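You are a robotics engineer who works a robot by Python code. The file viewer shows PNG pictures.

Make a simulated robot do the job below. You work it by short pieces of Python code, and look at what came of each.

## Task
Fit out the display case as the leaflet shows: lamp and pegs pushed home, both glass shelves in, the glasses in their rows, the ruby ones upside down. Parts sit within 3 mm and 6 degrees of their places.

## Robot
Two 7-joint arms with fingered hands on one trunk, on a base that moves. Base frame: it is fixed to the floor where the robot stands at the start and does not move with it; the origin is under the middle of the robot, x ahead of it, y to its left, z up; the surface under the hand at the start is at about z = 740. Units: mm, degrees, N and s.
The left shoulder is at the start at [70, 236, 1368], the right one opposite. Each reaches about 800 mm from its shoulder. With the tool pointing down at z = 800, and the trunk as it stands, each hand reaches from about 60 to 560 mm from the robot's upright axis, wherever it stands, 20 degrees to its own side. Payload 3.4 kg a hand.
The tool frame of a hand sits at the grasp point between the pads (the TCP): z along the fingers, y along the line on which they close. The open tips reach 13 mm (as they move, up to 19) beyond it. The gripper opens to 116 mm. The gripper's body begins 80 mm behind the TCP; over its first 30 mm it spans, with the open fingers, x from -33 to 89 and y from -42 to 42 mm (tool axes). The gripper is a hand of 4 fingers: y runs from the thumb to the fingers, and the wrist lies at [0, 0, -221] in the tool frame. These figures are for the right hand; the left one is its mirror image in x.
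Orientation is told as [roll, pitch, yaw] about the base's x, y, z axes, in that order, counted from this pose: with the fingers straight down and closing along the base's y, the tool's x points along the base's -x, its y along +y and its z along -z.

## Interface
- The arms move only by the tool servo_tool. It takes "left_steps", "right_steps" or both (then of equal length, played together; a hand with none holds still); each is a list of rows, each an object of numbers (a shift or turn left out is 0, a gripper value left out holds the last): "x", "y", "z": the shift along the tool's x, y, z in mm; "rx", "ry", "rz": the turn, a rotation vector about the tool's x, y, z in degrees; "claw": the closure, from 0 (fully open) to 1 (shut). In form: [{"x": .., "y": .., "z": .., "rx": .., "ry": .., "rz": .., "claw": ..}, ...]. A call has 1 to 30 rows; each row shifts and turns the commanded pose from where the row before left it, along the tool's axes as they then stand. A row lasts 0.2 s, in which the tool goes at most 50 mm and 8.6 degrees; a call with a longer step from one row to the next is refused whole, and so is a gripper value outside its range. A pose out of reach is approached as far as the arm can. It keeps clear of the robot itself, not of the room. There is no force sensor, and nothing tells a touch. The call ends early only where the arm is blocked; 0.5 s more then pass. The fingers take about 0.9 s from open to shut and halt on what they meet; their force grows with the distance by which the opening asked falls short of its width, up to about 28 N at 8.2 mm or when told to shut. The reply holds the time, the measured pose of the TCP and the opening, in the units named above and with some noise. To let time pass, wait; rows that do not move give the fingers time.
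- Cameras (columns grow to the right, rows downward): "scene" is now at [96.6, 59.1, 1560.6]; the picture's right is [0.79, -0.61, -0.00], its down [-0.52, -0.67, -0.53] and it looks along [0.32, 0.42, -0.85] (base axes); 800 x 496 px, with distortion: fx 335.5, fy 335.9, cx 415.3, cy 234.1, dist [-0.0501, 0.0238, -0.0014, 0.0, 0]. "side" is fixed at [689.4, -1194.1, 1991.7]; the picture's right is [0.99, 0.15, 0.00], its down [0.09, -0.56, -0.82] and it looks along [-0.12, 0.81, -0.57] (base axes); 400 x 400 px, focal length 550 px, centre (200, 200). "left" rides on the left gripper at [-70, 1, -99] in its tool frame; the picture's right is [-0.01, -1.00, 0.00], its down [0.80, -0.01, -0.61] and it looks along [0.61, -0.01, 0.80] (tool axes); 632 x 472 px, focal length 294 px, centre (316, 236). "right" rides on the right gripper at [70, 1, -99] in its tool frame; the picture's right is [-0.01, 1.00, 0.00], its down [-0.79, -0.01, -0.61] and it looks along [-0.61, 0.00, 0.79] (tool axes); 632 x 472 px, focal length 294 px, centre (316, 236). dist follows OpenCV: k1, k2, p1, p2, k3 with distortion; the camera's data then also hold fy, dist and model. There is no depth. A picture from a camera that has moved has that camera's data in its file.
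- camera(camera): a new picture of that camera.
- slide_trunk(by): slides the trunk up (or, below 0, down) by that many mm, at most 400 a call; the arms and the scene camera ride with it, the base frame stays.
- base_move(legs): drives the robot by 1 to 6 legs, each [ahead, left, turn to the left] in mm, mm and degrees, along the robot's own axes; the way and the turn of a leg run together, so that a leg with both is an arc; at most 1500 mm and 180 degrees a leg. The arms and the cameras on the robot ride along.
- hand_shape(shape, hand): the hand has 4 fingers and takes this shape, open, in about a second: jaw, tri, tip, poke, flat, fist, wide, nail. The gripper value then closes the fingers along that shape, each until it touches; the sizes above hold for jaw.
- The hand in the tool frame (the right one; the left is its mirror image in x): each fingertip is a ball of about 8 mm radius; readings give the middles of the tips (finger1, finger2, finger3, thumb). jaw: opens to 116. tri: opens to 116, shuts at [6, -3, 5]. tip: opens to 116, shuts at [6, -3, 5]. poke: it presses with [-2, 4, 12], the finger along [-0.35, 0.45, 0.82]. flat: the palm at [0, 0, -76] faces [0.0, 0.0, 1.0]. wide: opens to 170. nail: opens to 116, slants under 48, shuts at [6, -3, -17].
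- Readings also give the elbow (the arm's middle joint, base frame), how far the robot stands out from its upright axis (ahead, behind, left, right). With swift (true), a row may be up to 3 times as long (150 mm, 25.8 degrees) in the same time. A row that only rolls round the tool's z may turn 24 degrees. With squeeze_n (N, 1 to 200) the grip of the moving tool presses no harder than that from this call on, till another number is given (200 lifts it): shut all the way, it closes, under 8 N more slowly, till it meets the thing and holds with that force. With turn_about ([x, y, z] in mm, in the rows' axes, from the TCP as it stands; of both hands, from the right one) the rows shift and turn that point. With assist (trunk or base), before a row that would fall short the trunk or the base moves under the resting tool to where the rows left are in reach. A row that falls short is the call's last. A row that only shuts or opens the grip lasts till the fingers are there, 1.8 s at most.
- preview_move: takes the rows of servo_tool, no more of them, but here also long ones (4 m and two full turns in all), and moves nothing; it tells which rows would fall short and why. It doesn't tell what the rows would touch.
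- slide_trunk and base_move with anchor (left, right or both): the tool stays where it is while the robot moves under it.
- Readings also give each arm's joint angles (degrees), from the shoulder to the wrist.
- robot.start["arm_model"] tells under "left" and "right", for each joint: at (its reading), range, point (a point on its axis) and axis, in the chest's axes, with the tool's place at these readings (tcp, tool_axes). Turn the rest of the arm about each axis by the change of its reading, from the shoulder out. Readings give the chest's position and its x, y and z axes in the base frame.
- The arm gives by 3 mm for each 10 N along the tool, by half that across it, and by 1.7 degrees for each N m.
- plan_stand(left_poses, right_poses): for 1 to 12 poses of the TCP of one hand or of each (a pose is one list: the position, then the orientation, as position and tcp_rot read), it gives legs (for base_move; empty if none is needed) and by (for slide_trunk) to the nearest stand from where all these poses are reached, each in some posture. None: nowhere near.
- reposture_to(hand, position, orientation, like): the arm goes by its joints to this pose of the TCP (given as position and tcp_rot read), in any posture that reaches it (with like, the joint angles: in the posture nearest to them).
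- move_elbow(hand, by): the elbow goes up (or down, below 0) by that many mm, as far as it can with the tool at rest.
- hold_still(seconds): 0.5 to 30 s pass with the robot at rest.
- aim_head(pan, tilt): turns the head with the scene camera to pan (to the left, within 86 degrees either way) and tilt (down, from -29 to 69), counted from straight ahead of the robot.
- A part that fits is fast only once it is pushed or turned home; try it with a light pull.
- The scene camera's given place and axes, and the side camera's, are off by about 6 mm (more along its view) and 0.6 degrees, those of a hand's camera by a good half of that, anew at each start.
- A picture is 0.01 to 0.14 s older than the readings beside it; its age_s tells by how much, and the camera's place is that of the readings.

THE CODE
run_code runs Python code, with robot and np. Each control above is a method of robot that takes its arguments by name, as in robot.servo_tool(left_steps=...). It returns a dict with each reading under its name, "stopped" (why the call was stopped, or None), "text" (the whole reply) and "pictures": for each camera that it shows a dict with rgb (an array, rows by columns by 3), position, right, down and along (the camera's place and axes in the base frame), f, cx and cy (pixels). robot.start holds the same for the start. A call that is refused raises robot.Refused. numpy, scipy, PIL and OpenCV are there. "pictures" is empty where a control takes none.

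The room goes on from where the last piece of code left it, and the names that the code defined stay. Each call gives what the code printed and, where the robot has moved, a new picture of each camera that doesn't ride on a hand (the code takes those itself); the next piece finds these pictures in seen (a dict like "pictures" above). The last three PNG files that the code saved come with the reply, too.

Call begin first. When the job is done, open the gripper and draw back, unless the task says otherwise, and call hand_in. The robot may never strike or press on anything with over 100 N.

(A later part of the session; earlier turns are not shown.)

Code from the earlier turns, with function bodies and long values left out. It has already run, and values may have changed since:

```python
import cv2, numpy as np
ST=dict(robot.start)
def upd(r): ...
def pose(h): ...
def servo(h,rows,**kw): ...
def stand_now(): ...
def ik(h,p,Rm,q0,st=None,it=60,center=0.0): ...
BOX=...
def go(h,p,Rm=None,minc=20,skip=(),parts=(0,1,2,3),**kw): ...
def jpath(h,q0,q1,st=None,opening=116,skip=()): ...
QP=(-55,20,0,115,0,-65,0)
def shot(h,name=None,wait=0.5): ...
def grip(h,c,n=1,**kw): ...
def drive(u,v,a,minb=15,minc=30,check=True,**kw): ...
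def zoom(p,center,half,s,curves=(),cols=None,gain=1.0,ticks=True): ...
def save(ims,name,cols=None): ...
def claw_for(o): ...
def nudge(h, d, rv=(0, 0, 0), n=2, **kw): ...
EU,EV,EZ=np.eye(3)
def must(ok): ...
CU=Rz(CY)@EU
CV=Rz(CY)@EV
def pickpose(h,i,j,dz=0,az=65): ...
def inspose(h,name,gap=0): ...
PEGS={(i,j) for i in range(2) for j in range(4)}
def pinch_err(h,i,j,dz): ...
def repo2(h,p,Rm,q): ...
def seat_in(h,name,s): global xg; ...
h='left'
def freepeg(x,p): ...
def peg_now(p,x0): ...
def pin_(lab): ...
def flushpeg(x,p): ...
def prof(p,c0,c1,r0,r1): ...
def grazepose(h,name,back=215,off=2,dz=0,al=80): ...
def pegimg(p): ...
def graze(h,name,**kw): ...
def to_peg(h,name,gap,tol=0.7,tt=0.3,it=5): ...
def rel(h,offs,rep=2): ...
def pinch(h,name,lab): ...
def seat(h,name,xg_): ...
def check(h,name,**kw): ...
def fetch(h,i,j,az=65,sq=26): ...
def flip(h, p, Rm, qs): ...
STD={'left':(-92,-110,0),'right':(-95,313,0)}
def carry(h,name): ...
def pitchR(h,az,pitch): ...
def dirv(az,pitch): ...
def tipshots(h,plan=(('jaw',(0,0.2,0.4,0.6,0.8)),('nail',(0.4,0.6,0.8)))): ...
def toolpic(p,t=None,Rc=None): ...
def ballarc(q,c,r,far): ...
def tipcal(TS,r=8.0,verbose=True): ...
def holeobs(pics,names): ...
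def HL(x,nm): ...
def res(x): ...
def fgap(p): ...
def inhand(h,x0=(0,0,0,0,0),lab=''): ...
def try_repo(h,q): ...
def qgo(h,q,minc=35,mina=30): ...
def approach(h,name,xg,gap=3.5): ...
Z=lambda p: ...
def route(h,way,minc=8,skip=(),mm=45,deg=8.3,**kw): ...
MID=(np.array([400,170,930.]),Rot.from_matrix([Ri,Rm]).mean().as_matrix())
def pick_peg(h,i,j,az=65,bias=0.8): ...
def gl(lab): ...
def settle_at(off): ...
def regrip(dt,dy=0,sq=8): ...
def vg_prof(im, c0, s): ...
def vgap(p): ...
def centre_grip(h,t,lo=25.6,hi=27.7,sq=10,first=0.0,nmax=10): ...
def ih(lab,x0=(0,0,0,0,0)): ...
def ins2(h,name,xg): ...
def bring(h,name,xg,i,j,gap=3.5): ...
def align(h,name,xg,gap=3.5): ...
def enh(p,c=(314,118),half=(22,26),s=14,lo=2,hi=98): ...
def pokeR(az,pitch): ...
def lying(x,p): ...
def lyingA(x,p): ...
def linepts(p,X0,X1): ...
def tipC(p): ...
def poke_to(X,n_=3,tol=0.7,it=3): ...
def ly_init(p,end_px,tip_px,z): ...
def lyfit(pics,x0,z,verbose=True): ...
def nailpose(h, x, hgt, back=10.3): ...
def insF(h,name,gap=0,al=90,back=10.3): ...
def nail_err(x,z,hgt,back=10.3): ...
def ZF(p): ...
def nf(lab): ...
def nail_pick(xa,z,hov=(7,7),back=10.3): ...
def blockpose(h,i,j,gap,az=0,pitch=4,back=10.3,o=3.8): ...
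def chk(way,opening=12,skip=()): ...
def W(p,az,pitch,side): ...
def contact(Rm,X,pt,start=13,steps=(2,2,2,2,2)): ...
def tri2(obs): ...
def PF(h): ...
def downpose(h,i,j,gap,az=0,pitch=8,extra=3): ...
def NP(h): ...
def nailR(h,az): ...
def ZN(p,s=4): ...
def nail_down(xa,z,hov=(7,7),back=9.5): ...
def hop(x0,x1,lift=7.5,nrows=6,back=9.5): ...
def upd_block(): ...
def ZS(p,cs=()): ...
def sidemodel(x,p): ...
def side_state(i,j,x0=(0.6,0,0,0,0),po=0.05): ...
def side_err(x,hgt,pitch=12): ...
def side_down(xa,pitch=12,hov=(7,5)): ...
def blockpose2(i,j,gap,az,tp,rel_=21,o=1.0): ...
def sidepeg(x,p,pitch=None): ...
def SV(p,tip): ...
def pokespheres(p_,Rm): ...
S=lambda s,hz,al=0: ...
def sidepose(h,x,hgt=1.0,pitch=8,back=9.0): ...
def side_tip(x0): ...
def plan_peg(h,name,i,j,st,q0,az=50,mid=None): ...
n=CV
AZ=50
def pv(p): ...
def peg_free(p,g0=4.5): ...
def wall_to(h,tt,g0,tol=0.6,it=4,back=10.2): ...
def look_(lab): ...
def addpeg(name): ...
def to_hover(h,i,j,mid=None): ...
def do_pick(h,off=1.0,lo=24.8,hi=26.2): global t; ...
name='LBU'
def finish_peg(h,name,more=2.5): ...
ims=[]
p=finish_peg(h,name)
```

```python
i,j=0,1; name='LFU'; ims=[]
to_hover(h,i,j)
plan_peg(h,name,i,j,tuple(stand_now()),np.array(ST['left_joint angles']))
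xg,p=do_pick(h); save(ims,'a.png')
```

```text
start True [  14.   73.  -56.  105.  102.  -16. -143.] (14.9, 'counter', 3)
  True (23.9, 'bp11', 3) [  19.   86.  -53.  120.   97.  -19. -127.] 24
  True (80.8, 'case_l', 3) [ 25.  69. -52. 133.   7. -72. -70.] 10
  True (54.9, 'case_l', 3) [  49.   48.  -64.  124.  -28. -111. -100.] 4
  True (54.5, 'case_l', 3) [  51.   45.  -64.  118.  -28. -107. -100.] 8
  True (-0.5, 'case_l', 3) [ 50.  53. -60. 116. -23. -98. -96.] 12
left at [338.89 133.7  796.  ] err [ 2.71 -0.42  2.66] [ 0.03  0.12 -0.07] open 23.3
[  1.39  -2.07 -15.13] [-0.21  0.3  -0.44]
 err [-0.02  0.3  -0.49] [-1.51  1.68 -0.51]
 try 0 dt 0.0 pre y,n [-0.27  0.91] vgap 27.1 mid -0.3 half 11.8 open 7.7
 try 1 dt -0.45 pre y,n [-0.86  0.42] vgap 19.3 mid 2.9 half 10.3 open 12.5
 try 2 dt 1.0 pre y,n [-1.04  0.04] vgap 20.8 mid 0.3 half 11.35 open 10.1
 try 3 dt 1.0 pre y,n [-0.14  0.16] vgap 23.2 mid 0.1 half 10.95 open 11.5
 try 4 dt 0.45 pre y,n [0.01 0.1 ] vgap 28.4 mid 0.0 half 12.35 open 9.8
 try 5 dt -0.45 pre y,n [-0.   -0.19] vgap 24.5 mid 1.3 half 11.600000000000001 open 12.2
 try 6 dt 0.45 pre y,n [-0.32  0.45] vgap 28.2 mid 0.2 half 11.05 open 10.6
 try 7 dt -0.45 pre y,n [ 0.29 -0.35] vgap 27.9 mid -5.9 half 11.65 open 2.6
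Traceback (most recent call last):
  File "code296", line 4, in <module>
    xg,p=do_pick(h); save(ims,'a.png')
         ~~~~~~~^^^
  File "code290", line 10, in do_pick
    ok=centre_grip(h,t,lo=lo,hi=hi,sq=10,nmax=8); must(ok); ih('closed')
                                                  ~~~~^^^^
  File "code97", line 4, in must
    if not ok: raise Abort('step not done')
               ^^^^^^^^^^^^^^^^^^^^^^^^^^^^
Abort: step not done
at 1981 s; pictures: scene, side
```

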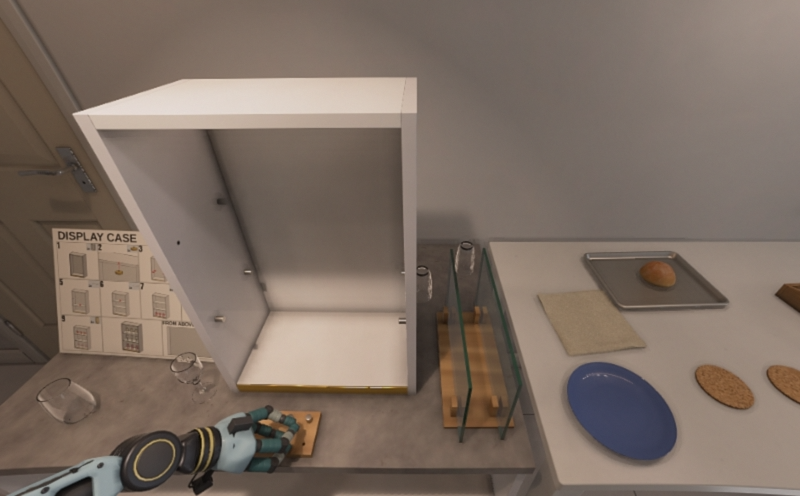

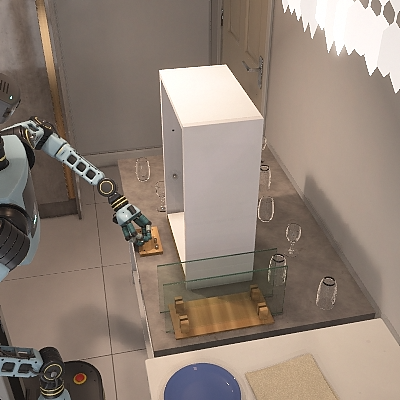

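```python
grip(h,claw_for(23),n=3,squeeze_n=200); nudge(h,(0,0,20),n=3); print(ST['left_joint angles'],ST['left_elbow'] if 'left_elbow' in ST else [k for k in ST])
upd(robot.move_elbow(hand='left',by=-80)); print(ST['left_joint angles'])
ims=[]; xg,p=do_pick(h); save(ims,'a.png'); plan_peg(h,name,i,j,tuple(stand_now()),np.array(ST['left_joint angles']))
```

```text
[14.2, 75.5, -54.6, 109.6, 95.8, -16.5, -134.4] [-122.9, 366.9, 1117.6]
[-16.1, 55.6, -12.2, 109.1, 80.5, -37.3, -136.6]
[ -1.12  -0.51 -17.01] [-0.81  1.52 -0.36]
 err [-0.05  0.24  0.37] [-1.08 -0.21  0.05]
 try 0 dt 0.0 pre y,n [-1.2   0.35] vgap 26.1 mid -2.6 half 11.600000000000001 open 4.9
   closed t 1995.0 vgap 25.5 mid -2.3 half 11.600000000000001 xg [ 3.63  1.27  0.7   5.52 -6.33]
   lifted t 1996.3 vgap 27.3 mid -2.5 half 12.399999999999999 xg [ 1.15  0.93 -0.13  1.72 -0.15]
start True [ -15.   53.  -14.  105.   82.  -37. -142.] (14.9, 'counter', 3)
  True (23.9, 'bp11', 3) [ -22.   65.   -3.  119.   83.  -39. -127.] 25
  True (80.8, 'case_l', 3) [ -2.  51. -22. 133.   2. -73. -91.] 11
  True (54.9, 'case_l', 3) [  31.   39.  -45.  124.  -42. -102. -112.] 10
  True (54.5, 'case_l', 3) [  34.   36.  -45.  117.  -41.  -99. -111.] 16
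  True (-0.5, 'case_l', 3) [  32.   43.  -39.  116.  -34.  -92. -108.] 20
at 1996 s; pictures: scene, side, a.png
```

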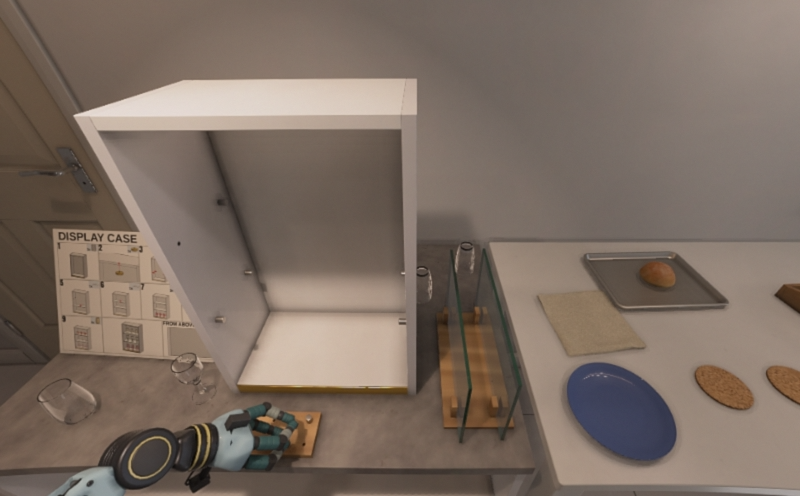

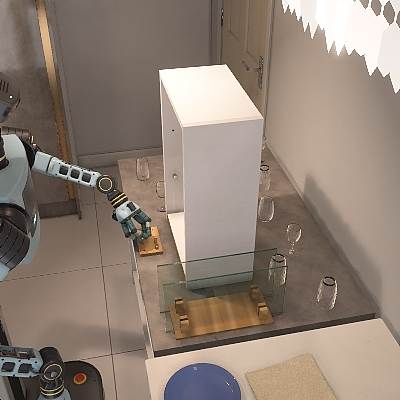

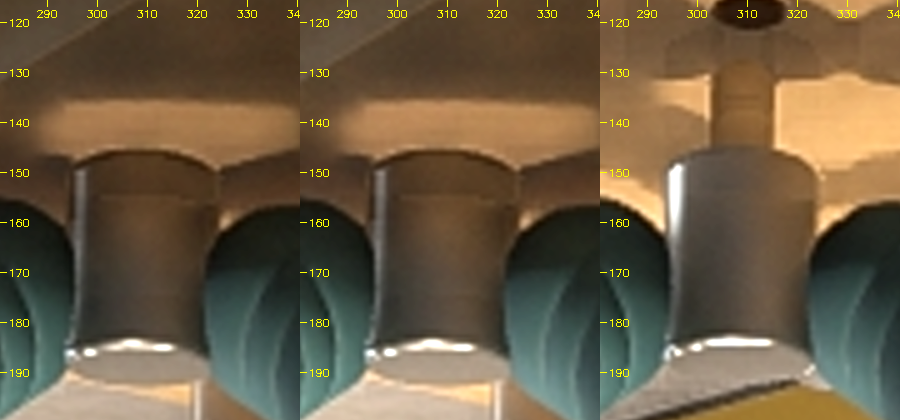

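```python
PEGS.discard((i,j)); upd_block(); ims=[]; xg[0]=-0.2; xg[3]=0.7
s=bring(h,name,xg,i,j); x2,p=ih('at wall',s['xg']); ims.append(enh(p)); save(ims,'a.png'); print(s['cm'],pv(p))
```

```text
e(t,z,n) [1.03 2.52 8.6 ] tilt z 0.2 xg [-0.2   0.83 -0.3   0.7  -0.  ] corr z,n [-0.24 -1.1 ] vgap 26.0
 e(t,z,n) [ 0.5  -1.8   2.98] tilt z 0.7 xg [-0.2   0.87 -0.33  0.7  -0.46] corr z,n [ 0.72 -0.15] vgap 26.3
 e(t,z,n) [ 0.99 -0.91  3.02] tilt z 0.5 xg [-0.2   0.84 -0.31  0.7  -0.27] corr z,n [1.17 0.14] vgap 26.9
 e(t,z,n) [-0.88  0.13  3.76] tilt z 0.4 xg [-0.2   0.83 -0.31  0.7  -0.22] corr z,n [-0.3  -1.06] vgap 26.9
 e(t,z,n) [0.9  0.6  4.05] tilt z 0.6 xg [-0.2   0.85 -0.3   0.7  -0.37] corr z,n [-0.52 -0.77] vgap 26.7
 e(t,z,n) [-0.85  0.05  3.67] tilt z 0.4 xg [-0.2   0.84 -0.31  0.7  -0.26] corr z,n [0.62 0.05] vgap 26.5
   at wall t 2006.3 vgap 26.6 mid -3.2 half 12.399999999999999 xg [ 0.99  1.01  0.04 -0.04 -0.77]
[ 0.24 -0.48] [ -1.17   0.38 -22.88]
at 2006 s; pictures: scene, side, a.png
```

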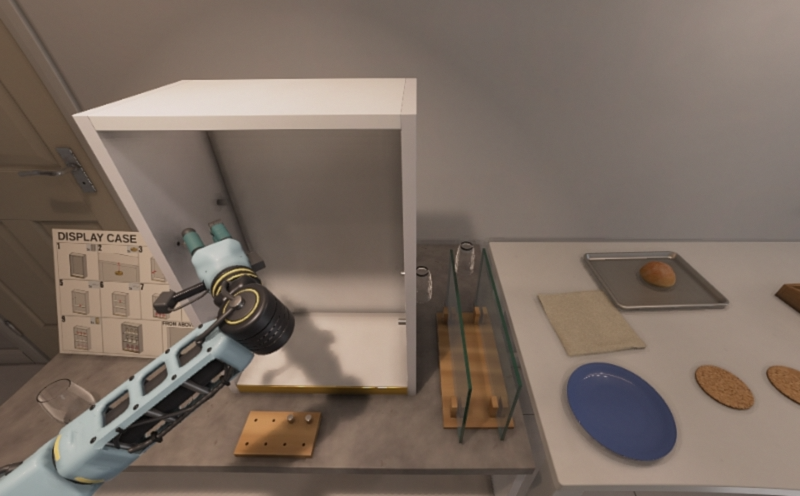

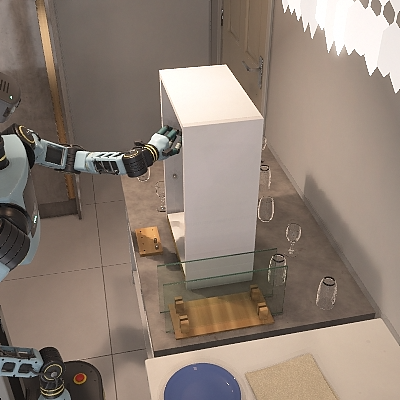

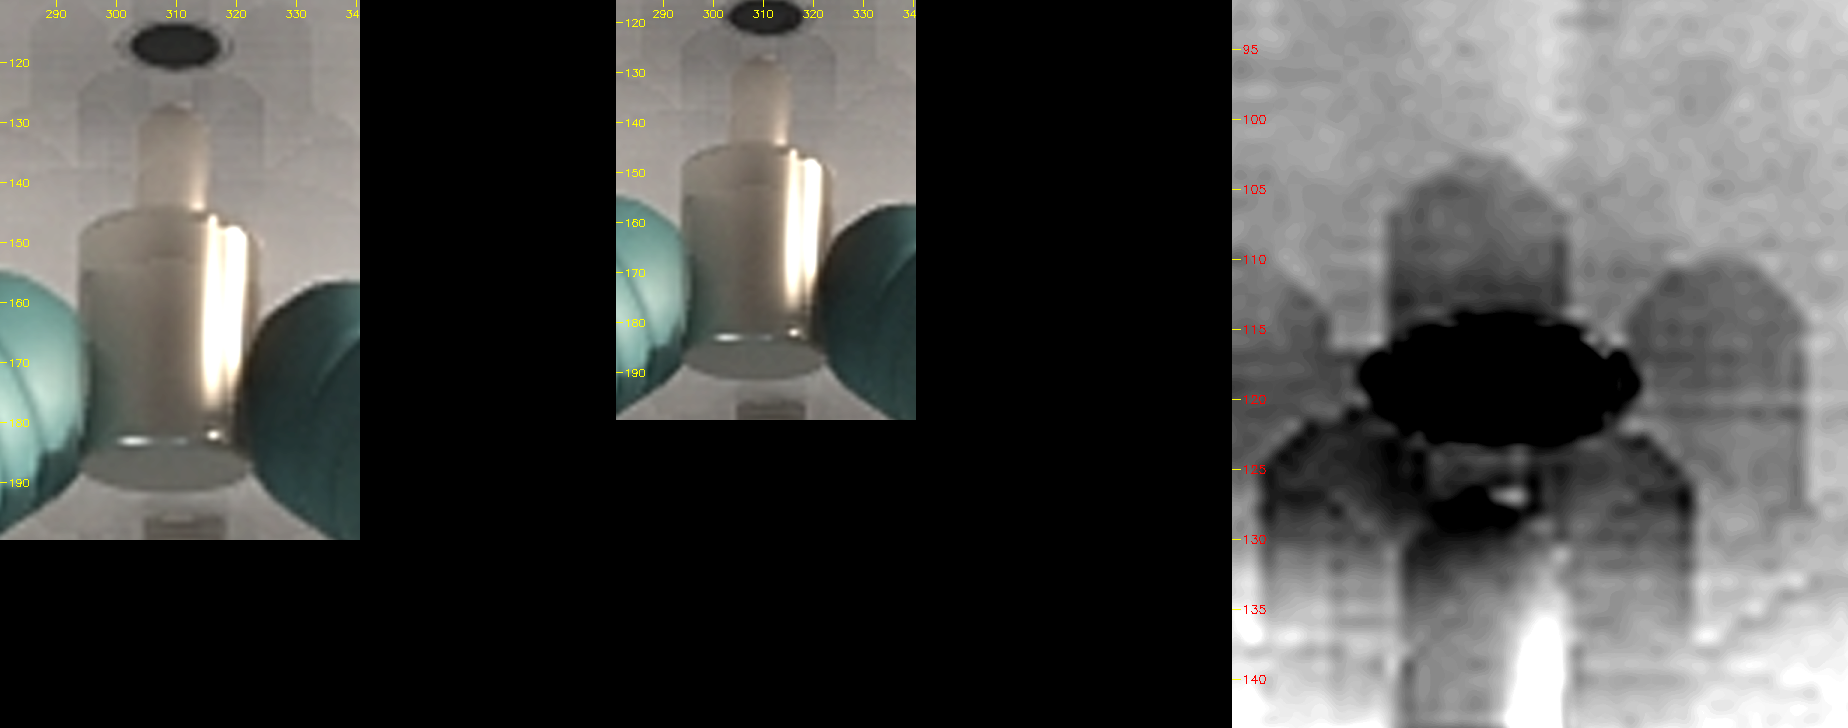

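```python
def avg_e(h,name,xg,k=4):
    es=[]
    for _ in range(k):
        upd(robot.hold_still(seconds=0.5)) if False else None
        s=ins2(h,name,xg); es.append(s['e'])
    print(np.array(es)); return np.mean(es,0)
e=avg_e(h,name,s['xg']); ims=[]
b=0.8*e[0]*CU+e[1]*EZ; g=e[2]
rel(h,[b,b+g*n,b+(g+2)*n,b+(g+4.2)*n,b+(g+4.2)*n],rep=1); p=look_('pushed'); save([zoom(p,(311,150),(30,45),8,gain=1.3)],'a.png')
```

```text
[[1.09 0.31 4.01]
 [1.09 0.35 4.05]
 [1.09 0.34 4.05]
 [1.09 0.34 4.02]]
pushed [ -0.66   1.3  -16.93] vgap 25.9
at 2008 s; pictures: scene, side, a.png
```

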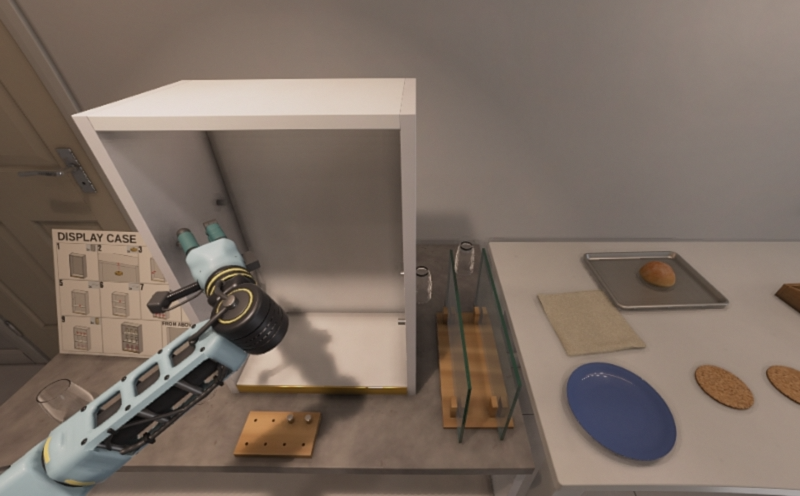

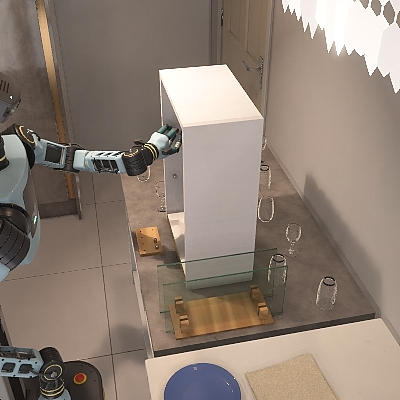

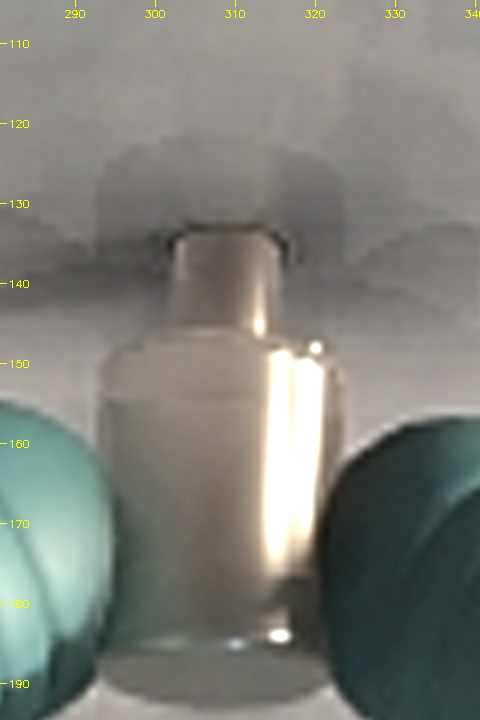

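```python
ims=[]; rel(h,[0.3*EZ+0.3*CU],rep=1); grip(h,1,n=2,squeeze_n=24); p=look_('24N')
rel(h,[2.5*n,4.5*n,4.5*n+0.7*EZ,4.5*n-0.7*EZ,4.5*n],rep=1); p=look_('pushed')
if vgap(p)[0]>21.3: rel(h,[2*n,3*n+1.0*EZ,3*n+1.0*EZ,3*n-1.0*EZ,3*n-1.0*EZ,3*n-0.7*CU,3*n-0.7*CU,3*n],rep=1); p=look_('pushed')
save(ims,'a.png')
```

```text
24N [ -0.6    1.3  -16.46] vgap 23.3
pushed [  0.34   2.28 -13.15] vgap 22.6
pushed [ -0.21   1.6  -12.06] vgap 22.1
at 2012 s; pictures: scene, side, a.png
```

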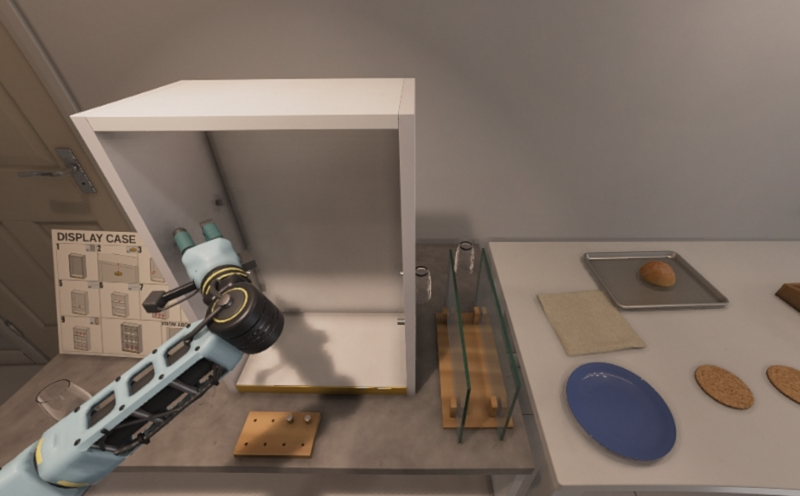

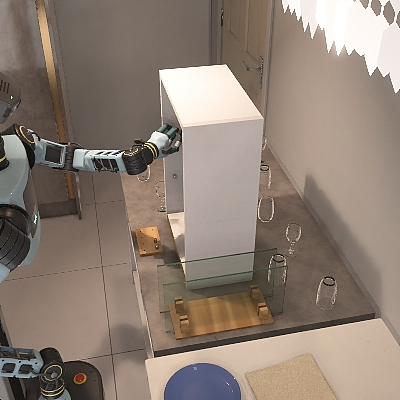

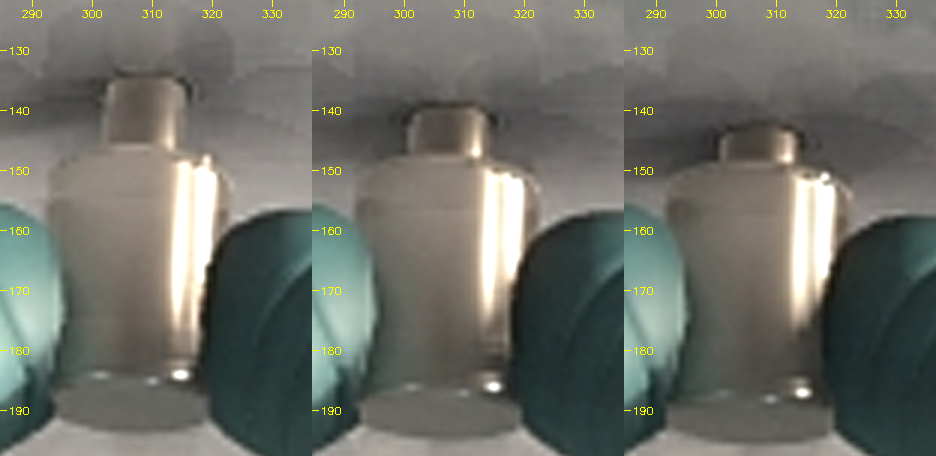

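```python
ims=[]; c=0.7*CU
rel(h,[2*n+c,2*n+c+1.0*EZ,2*n+c+1.0*EZ,2*n+c-1.0*EZ,2*n+c-1.0*EZ,2*n+c+0.7*CU,2*n+c+0.7*CU,2*n+c],rep=1); p=look_('pushed')
save(ims,'a.png')
```

```text
pushed [-0.42  1.54 -9.9 ] vgap 22.5
at 2014 s; pictures: scene, side, a.png
```

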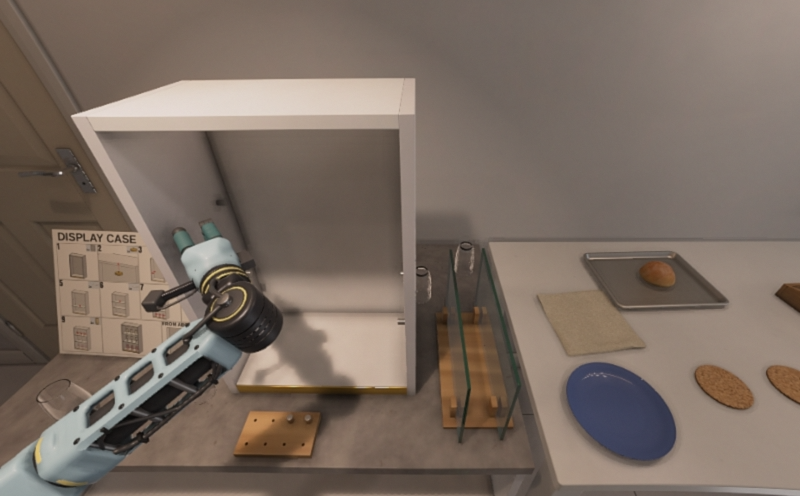

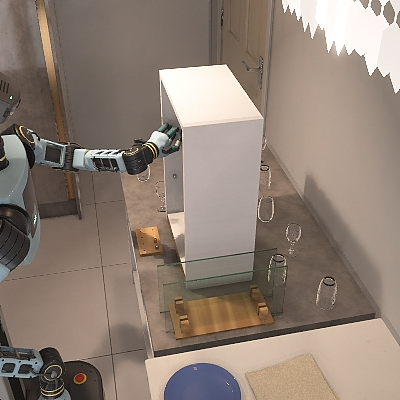

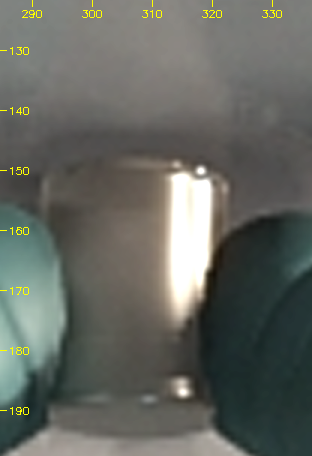

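```python
ims=[]; p=finish_peg(h,name,2.0); save(ims,'a.png')
```

```text
more [-0.44  1.38 -9.74] vgap 22.3
eased [-0.43  1.32 -9.81] vgap 22.2
open [  1.01   1.53 -10.02] vgap 16.8
left at [ 463.53  204.17 1121.3 ] err [ 0.85  3.84 -0.6 ] [ 0.07 -0.07 -0.  ] open 22.6
left at [ 483.8   221.91 1113.9 ] err [0.36 0.35 3.16] [ 0.23 -0.16  0.23] open 22.6
at 2026 s; pictures: scene, side, a.png
```

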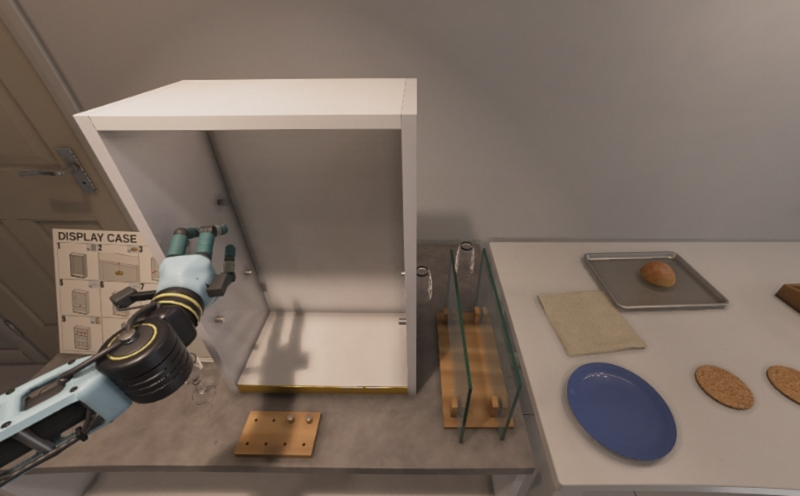

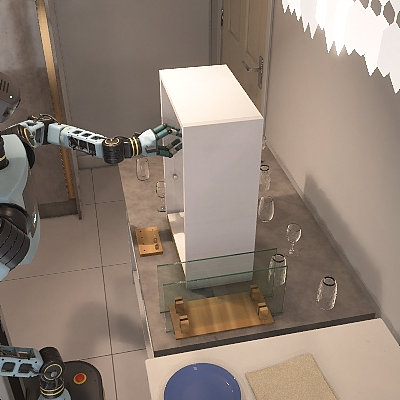

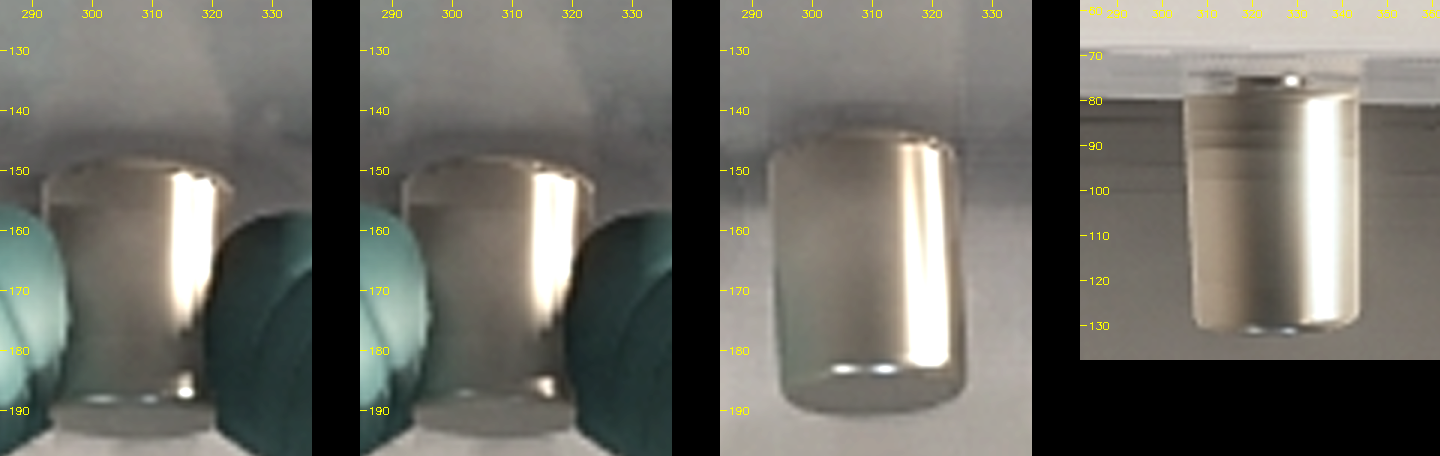

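```python
ims=[]; BOX.pop('pegLFU')
pp,Rm=inspose(h,name,45); must(go(h,pose(h)[0]-40*n,minc=2,quiet=True)); must(go(h,pp,Rm,minc=5,quiet=True))
must(go(h,*inspose(h,name,14),mm=15,minc=2,quiet=True)); p=shot(h); v=pv(p); print(v); nudge(h,(0.5-v[0])*CU-v[1]*EZ+(-14-v[2])*n,n=3)
p=to_peg(h,name,1.6,tt=0.4); look_('open')
servo(h,[{'claw':claw_for(15.5)},{}]); grip(h,1,n=2,squeeze_n=10); look_('10N'); save(ims,'a.png')
```

```text
left at [ 487.98  206.51 1120.1 ] err [-2.39 -1.22 -2.3 ] [-0.   -0.14  0.03] open 22.6
[ -2.04  -1.01 -24.07]
 e [-0.53  1.29  0.21] peg [ 0.   -1.11  0.26 -3.02 -0.02]
 e [0.13 0.3  0.22] peg [ 0.01 -1.88  0.33  0.35 -0.04]
open [  0.27   0.03 -13.9 ] vgap 17.6
10N [  0.51  -0.09 -13.73] vgap 27.3
at 2036 s; pictures: scene, side, a.png
```

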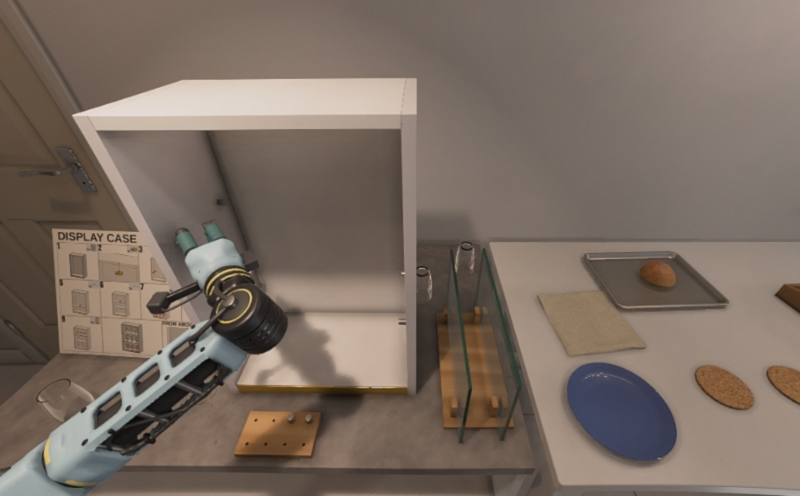

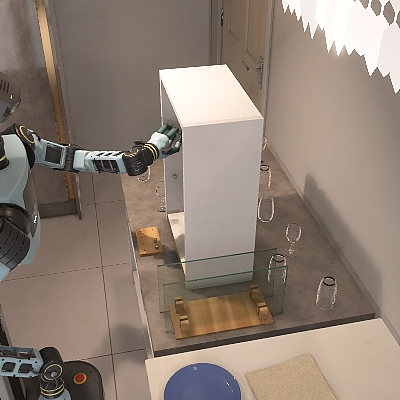

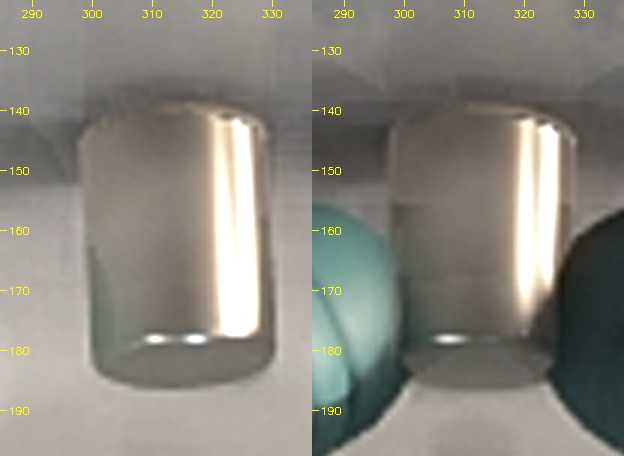

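```python
ims=[]; grip(h,1,n=2,squeeze_n=26); c=0.3*CU
rel(h,[2*n,4*n+c,5.5*n+c,5.5*n+c+1.0*EZ,5.5*n+c+1.0*EZ,5.5*n+c-1.0*EZ,5.5*n+c-1.0*EZ,5.5*n+c+0.7*CU,5.5*n+c+0.7*CU,5.5*n+c],rep=1); p=look_('pushed')
p=finish_peg(h,name,2.0); save(ims,'a.png')
```

```text
pushed [  0.63   0.61 -11.8 ] vgap 22.2
more [  0.3    0.71 -10.68] vgap 21.6
eased [  0.33   0.6  -10.94] vgap 21.9
open [  1.18   0.49 -13.09] vgap 24.1
left at [ 464.54  206.25 1119.7 ] err [-1.03 -1.65 -3.2 ] [-0.   0.   0.1] open 23.3
left at [ 483.58  169.76 1114.4 ] err [0.86 2.5  2.66] [ 0.38  0.17 -0.17] open 23.3
at 2051 s; pictures: scene, side, a.png
```

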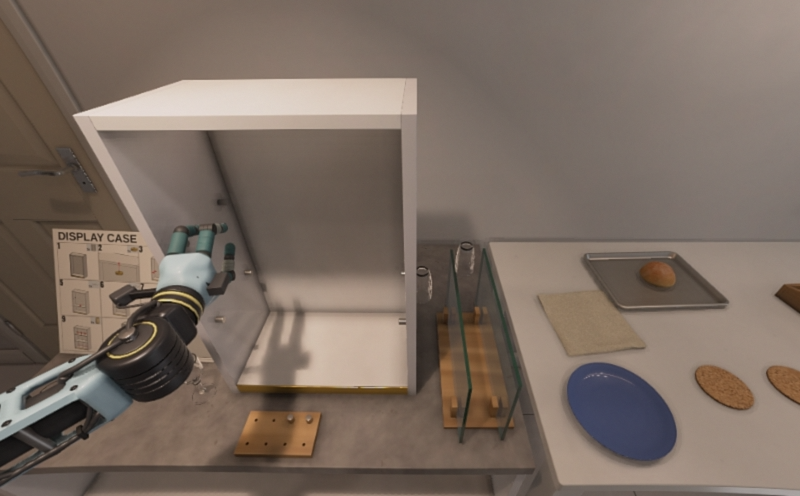

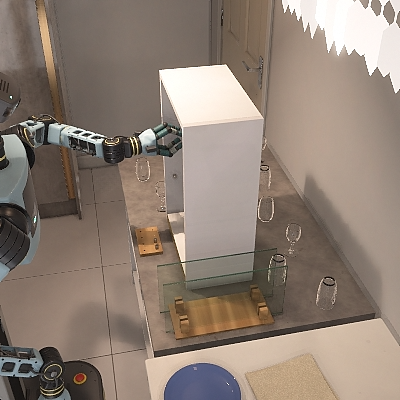

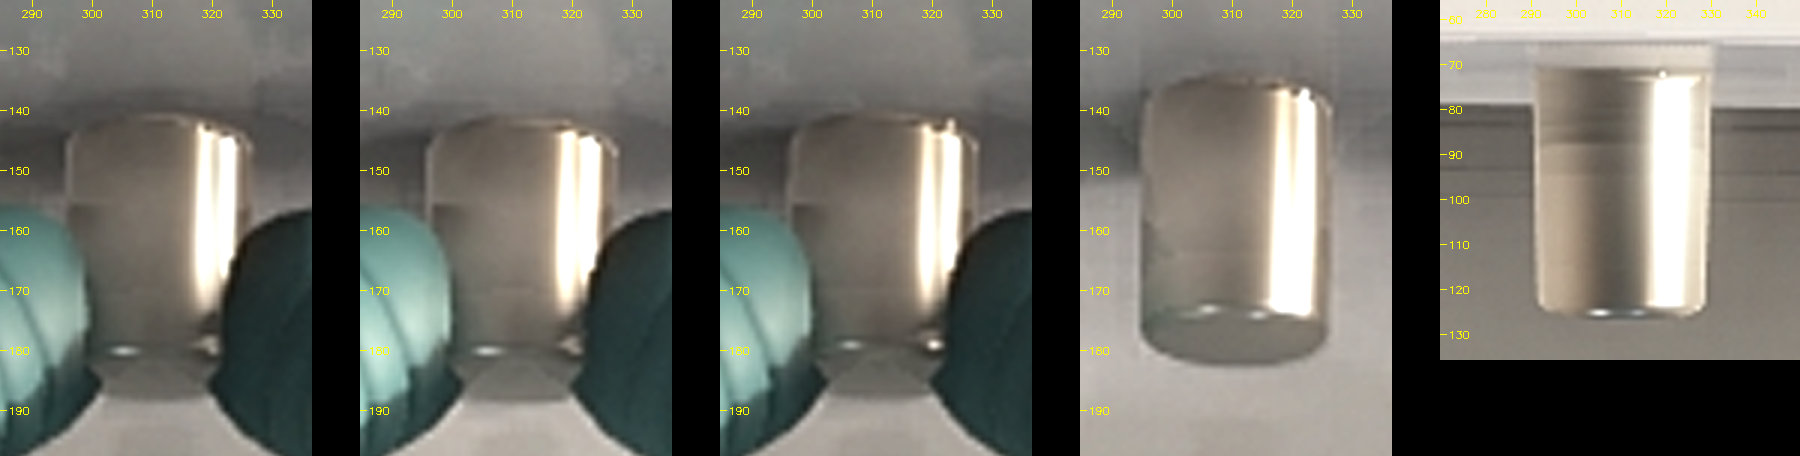

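```python
p0,Ra=pose(h); must(go(h,p0-70*n-30*CU,minc=5,quiet=True))
must(drive(-340,-110,0,minc=10))
Mm=np.diag([1,-1.,1]); MIDL=MID; MIDR=(np.array([400,30,930.]),Mm@MID[1]@np.diag([-1,1,1.]))
st=(*STD['right'],1205)
for nm,ij in(('RBU',(1,0)),('RFU',(1,1))):
    print(nm); plan_peg('right',nm,*ij,st,np.array([-9,44,5,97,83,-61,-149.]),mid=MIDR)
print(QP,ST['left_joint angles'],ST['right_joint angles']); print(jpath('left',np.array(ST['left_joint angles'],float),np.array(QP,float),opening=22))
```

```text
base [-337.85 -106.59    0.2 ]
RBU
start True [  -4.   34.  -12.   99.   66.  -51. -139.] (10.8, 'bp11', 3)
  True (18.9, 'bp11', 3) [  -4.   40.   -7.  113.   65.  -60. -125.] 31
  True (86.4, 'bp11', 3) [  -5.   41.  -15.  132.   -0.  -73. -101.] 12
  True (56.9, 'case_r', 3) [  25.   36.  -37.  124.  -44.  -96. -116.] 11
  True (19.1, 'case_b', 3) [  48.   20.  -40.   79.  -43.  -77. -108.] 21
  True (1.4, 'case_r', 3) [  49.   25.  -37.   75.  -40.  -70. -107.] 42
RFU
start True [  -3.   32.  -16.  100.   59.  -50. -133.] (3.1, 'bp10', 3)
  True (19.4, 'bp10', 3) [  -1.   36.  -11.  115.   58.  -60. -120.] 29
  True (84.2, 'bp10', 3) [  -5.   41.  -15.  132.   -0.  -73. -101.] 12
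  True (56.1, 'case_r', 3) [  25.   36.  -37.  124.  -44.  -96. -115.] 11
  True (55.5, 'case_r', 3) [  29.   33.  -37.  117.  -43.  -93. -115.] 22
  True (0.6, 'case_r', 3) [  27.   40.  -31.  115.  -37.  -86. -112.] 26
(-55, 20, 0, 115, 0, -65, 0) [21.3, 59.8, -37.3, 136.3, -24.0, -68.6, -102.7] [-54.7, 19.9, 0.2, 114.3, 0.3, -64.5, -0.5]
(193.4, 'counter', 3)
at 2054 s; pictures: scene, side
```

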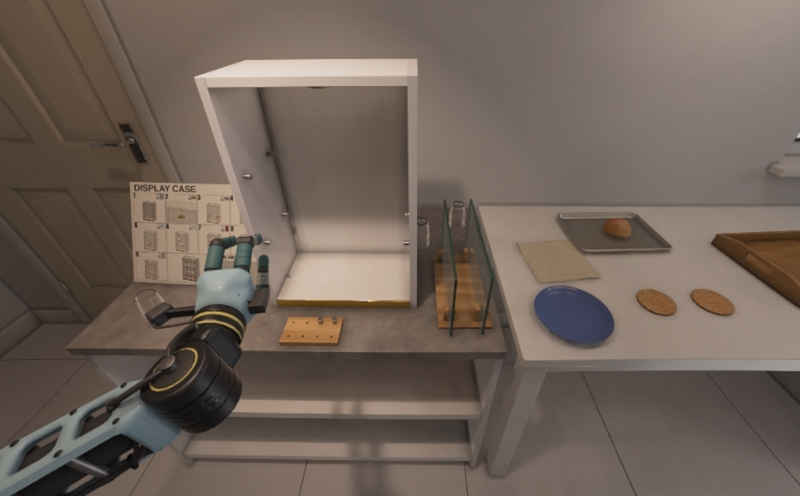

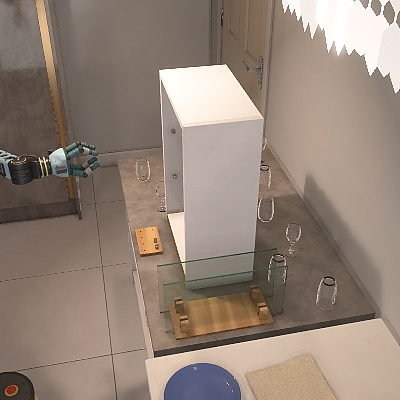

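```python
must(qgo('left',QP)); must(drive(-340,313,0,minc=10))
h='right'; MID=MIDR; i,j=1,0; name='RBU'; n=-CV
q,ok=ik(h,*pickpose(h,i,j,130,50),np.array([-9,44,5,97,83,-61,-149.]),st); print(np.round(q)); must(qgo(h,q))
must(drive(*STD[h],minc=15)); must(go(h,*pickpose(h,i,j,70,AZ),minc=8,quiet=True)); print(stand_now(),ST['right_joint angles'])
grip(h,claw_for(23),squeeze_n=200); must(go(h,*pickpose(h,i,j,18,AZ),mm=20,minc=5,skip=('block',),quiet=True))
e,p,x=pinch_err(h,i,j,0); print(e,x); save([p['rgb'],zoom(p,(311,158),(60,60),4,gain=1.3)],'a.png')
```

```text
q [-39.  28.  -7. 119.  -4. -66. -21.] f 0.8
  q [-55.  20.   0. 115.   0. -65.  -0.] f 1
base [-344.29  308.52    0.  ]
[  -1.   45.   -6.  117.   67.  -62. -119.]
  q [  -2.   47.   -7.  118.   68.  -60. -118.] f 1
base [-85.02 313.88   0.4 ]
(np.float64(-84.89122211655153), np.float64(313.93975601627506), np.float64(0.40000000000000213), 1203.5) [-7.1, 45.3, -9.1, 113.1, 67.7, -52.3, -125.1]
[ -2.    -0.95 -18.17] [-0.37 -0.47 -0.5 ]
at 2069 s; pictures: scene, side, a.png
```

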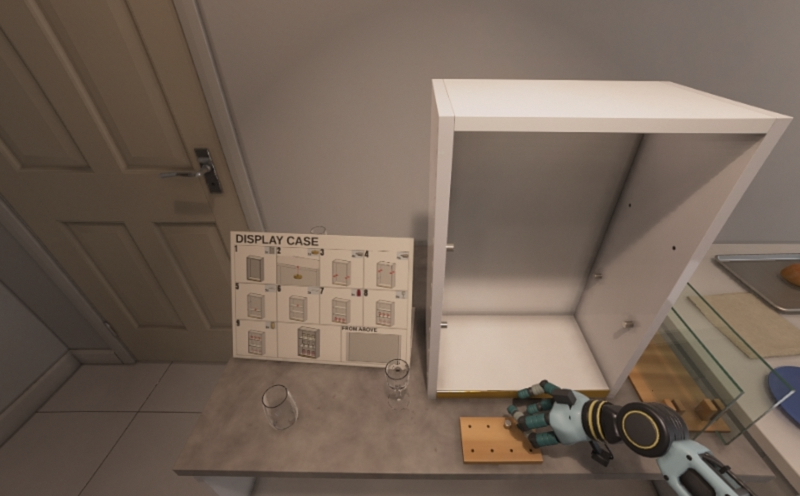

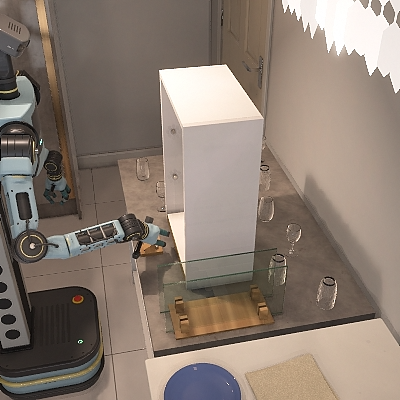

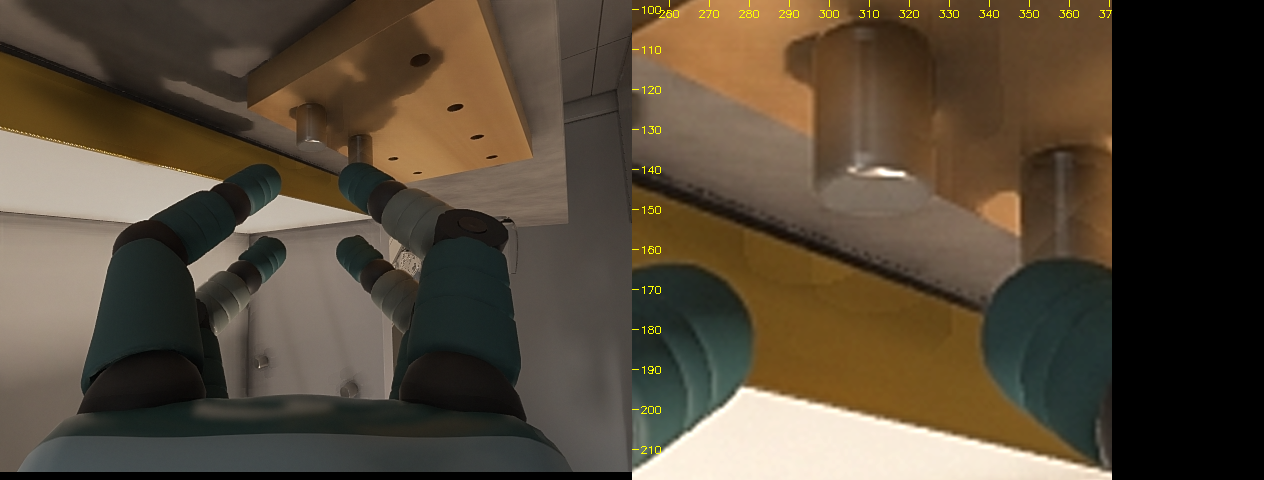

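```python
ims=[]; xg,p=do_pick(h,off=0.2); save([np.clip(im*1.3,0,255).astype(np.uint8) for im in ims],'a.png')
```

```text
[ -0.25  -0.82 -17.53] [-0.73  0.18 -0.18]
 err [-0.35 -0.17  0.16] [-0.9  -0.9   0.61]
 try 0 dt 0.0 pre y,n [-0.2   0.15] vgap 23.5 mid -0.6 half 11.649999999999999 open 11.4
 try 1 dt 0.45 pre y,n [-0.52  0.03] vgap 21.0 mid -0.2 half 11.15 open 12.6
 try 2 dt 1.0 pre y,n [ 0.31 -0.37] vgap 23.6 mid -1.6 half 11.3 open 12.7
 try 3 dt 0.45 pre y,n [-0.03 -0.42] vgap 29.6 mid 1.7 half 11.75 open 4.5
 try 4 dt -0.45 pre y,n [-0.11  0.46] vgap 26.6 mid -2.1 half 11.100000000000001 open 10.3
 try 5 dt -0.45 pre y,n [-0.26  0.02] vgap 25.1 mid -1.1 half 11.3 open 12.3
   closed t 2101.8 vgap 25.1 mid -1.1 half 11.3 xg [ 1.38 -0.34  0.63  4.66 -2.96]
   lifted t 2103.1 vgap 25.9 mid -0.5 half 11.5 xg [-0.19 -0.2   0.22 -0.65  0.37]
at 2103 s; pictures: scene, side, a.png
```

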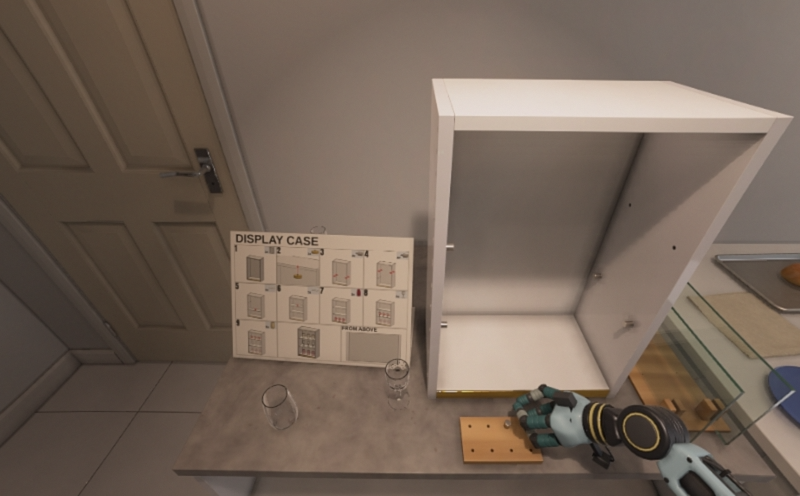

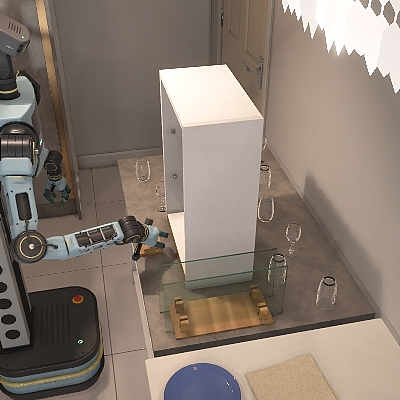

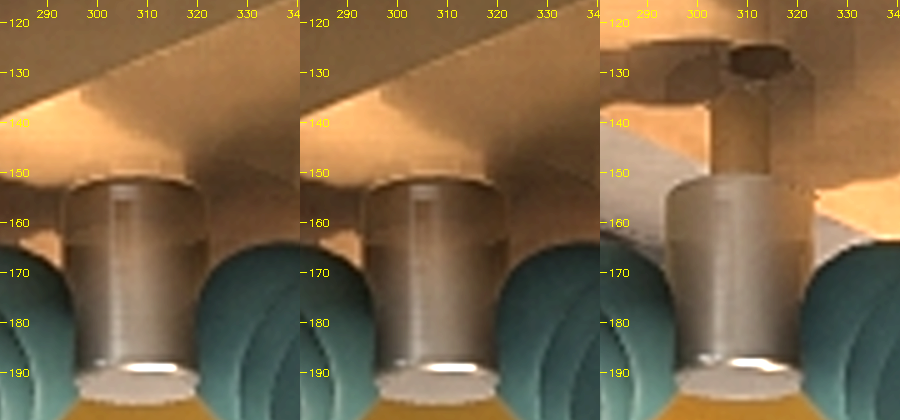

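```python
ims=[]; rel(h,[(0,0,2),(0,0,0),(0,0,2),(0,0,0)],rep=2); x2,p=ih('after 2 s',xg); must(vgap(p)[0]>25.2)
PEGS.discard((i,j)); upd_block(); xg[0]=0.3
s=bring(h,name,xg,i,j); x2,p=ih('at wall',s['xg']); ims.append(enh(p,c=(311,124))); save([np.clip(im*1.3,0,255).astype(np.uint8) for im in ims[:-1]]+ims[-1:],'a.png'); print(s['cm'],pv(p))
```

```text
after 2 s t 2104.8 vgap 26.3 mid -0.8 half 11.5 xg [-1.35 -0.23 -0.27 -2.26  0.4 ]
 e(t,z,n) [ 1.13 -3.9  12.  ] tilt z -0.2 xg [ 0.3  -0.26  0.57 -0.65  0.28] corr z,n [0.07 1.06] vgap 25.9
 e(t,z,n) [0.22 1.12 2.96] tilt z -1.5 xg [ 0.3  -0.77  0.52 -0.65  1.63] corr z,n [0.29 0.65] vgap 21.1
 e(t,z,n) [-0.21  0.56  2.19] tilt z -2.7 xg [ 0.3  -0.55  0.63 -0.65  2.83] corr z,n [0.28 0.37] vgap 25.2
   at wall t 2112.6 vgap 25.5 mid -2.8 half 12.399999999999999 xg [-0.42 -0.57  0.37 -0.5   2.98]
[0.21 0.69] [  0.14   0.08 -21.73]
at 2113 s; pictures: scene, side
```

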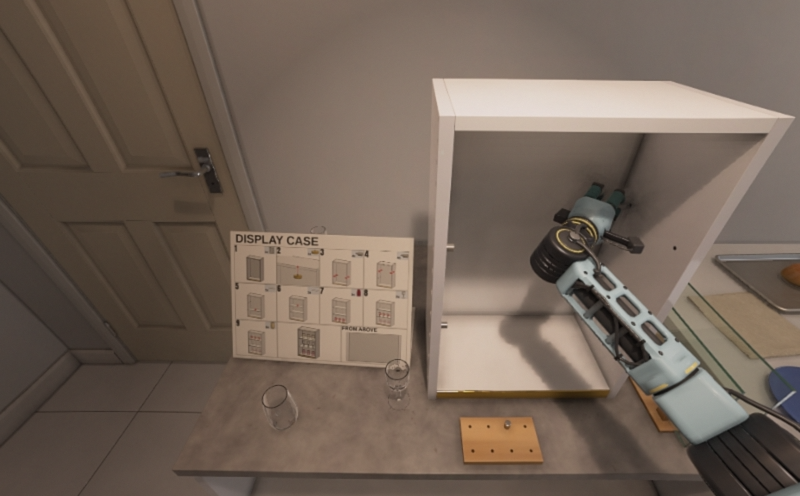

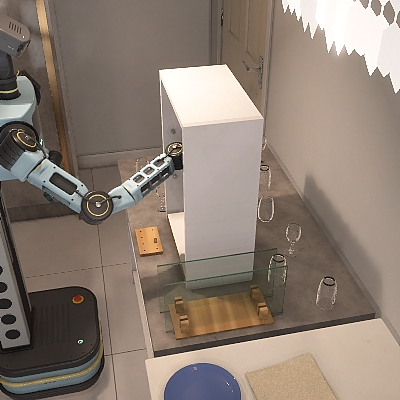

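```python
save([zoom(p,(309,158),(30,45),7,gain=2.2),enh(p,c=(309,126))],'a.png')
```

```text
at 2113 s; pictures: a.png
```

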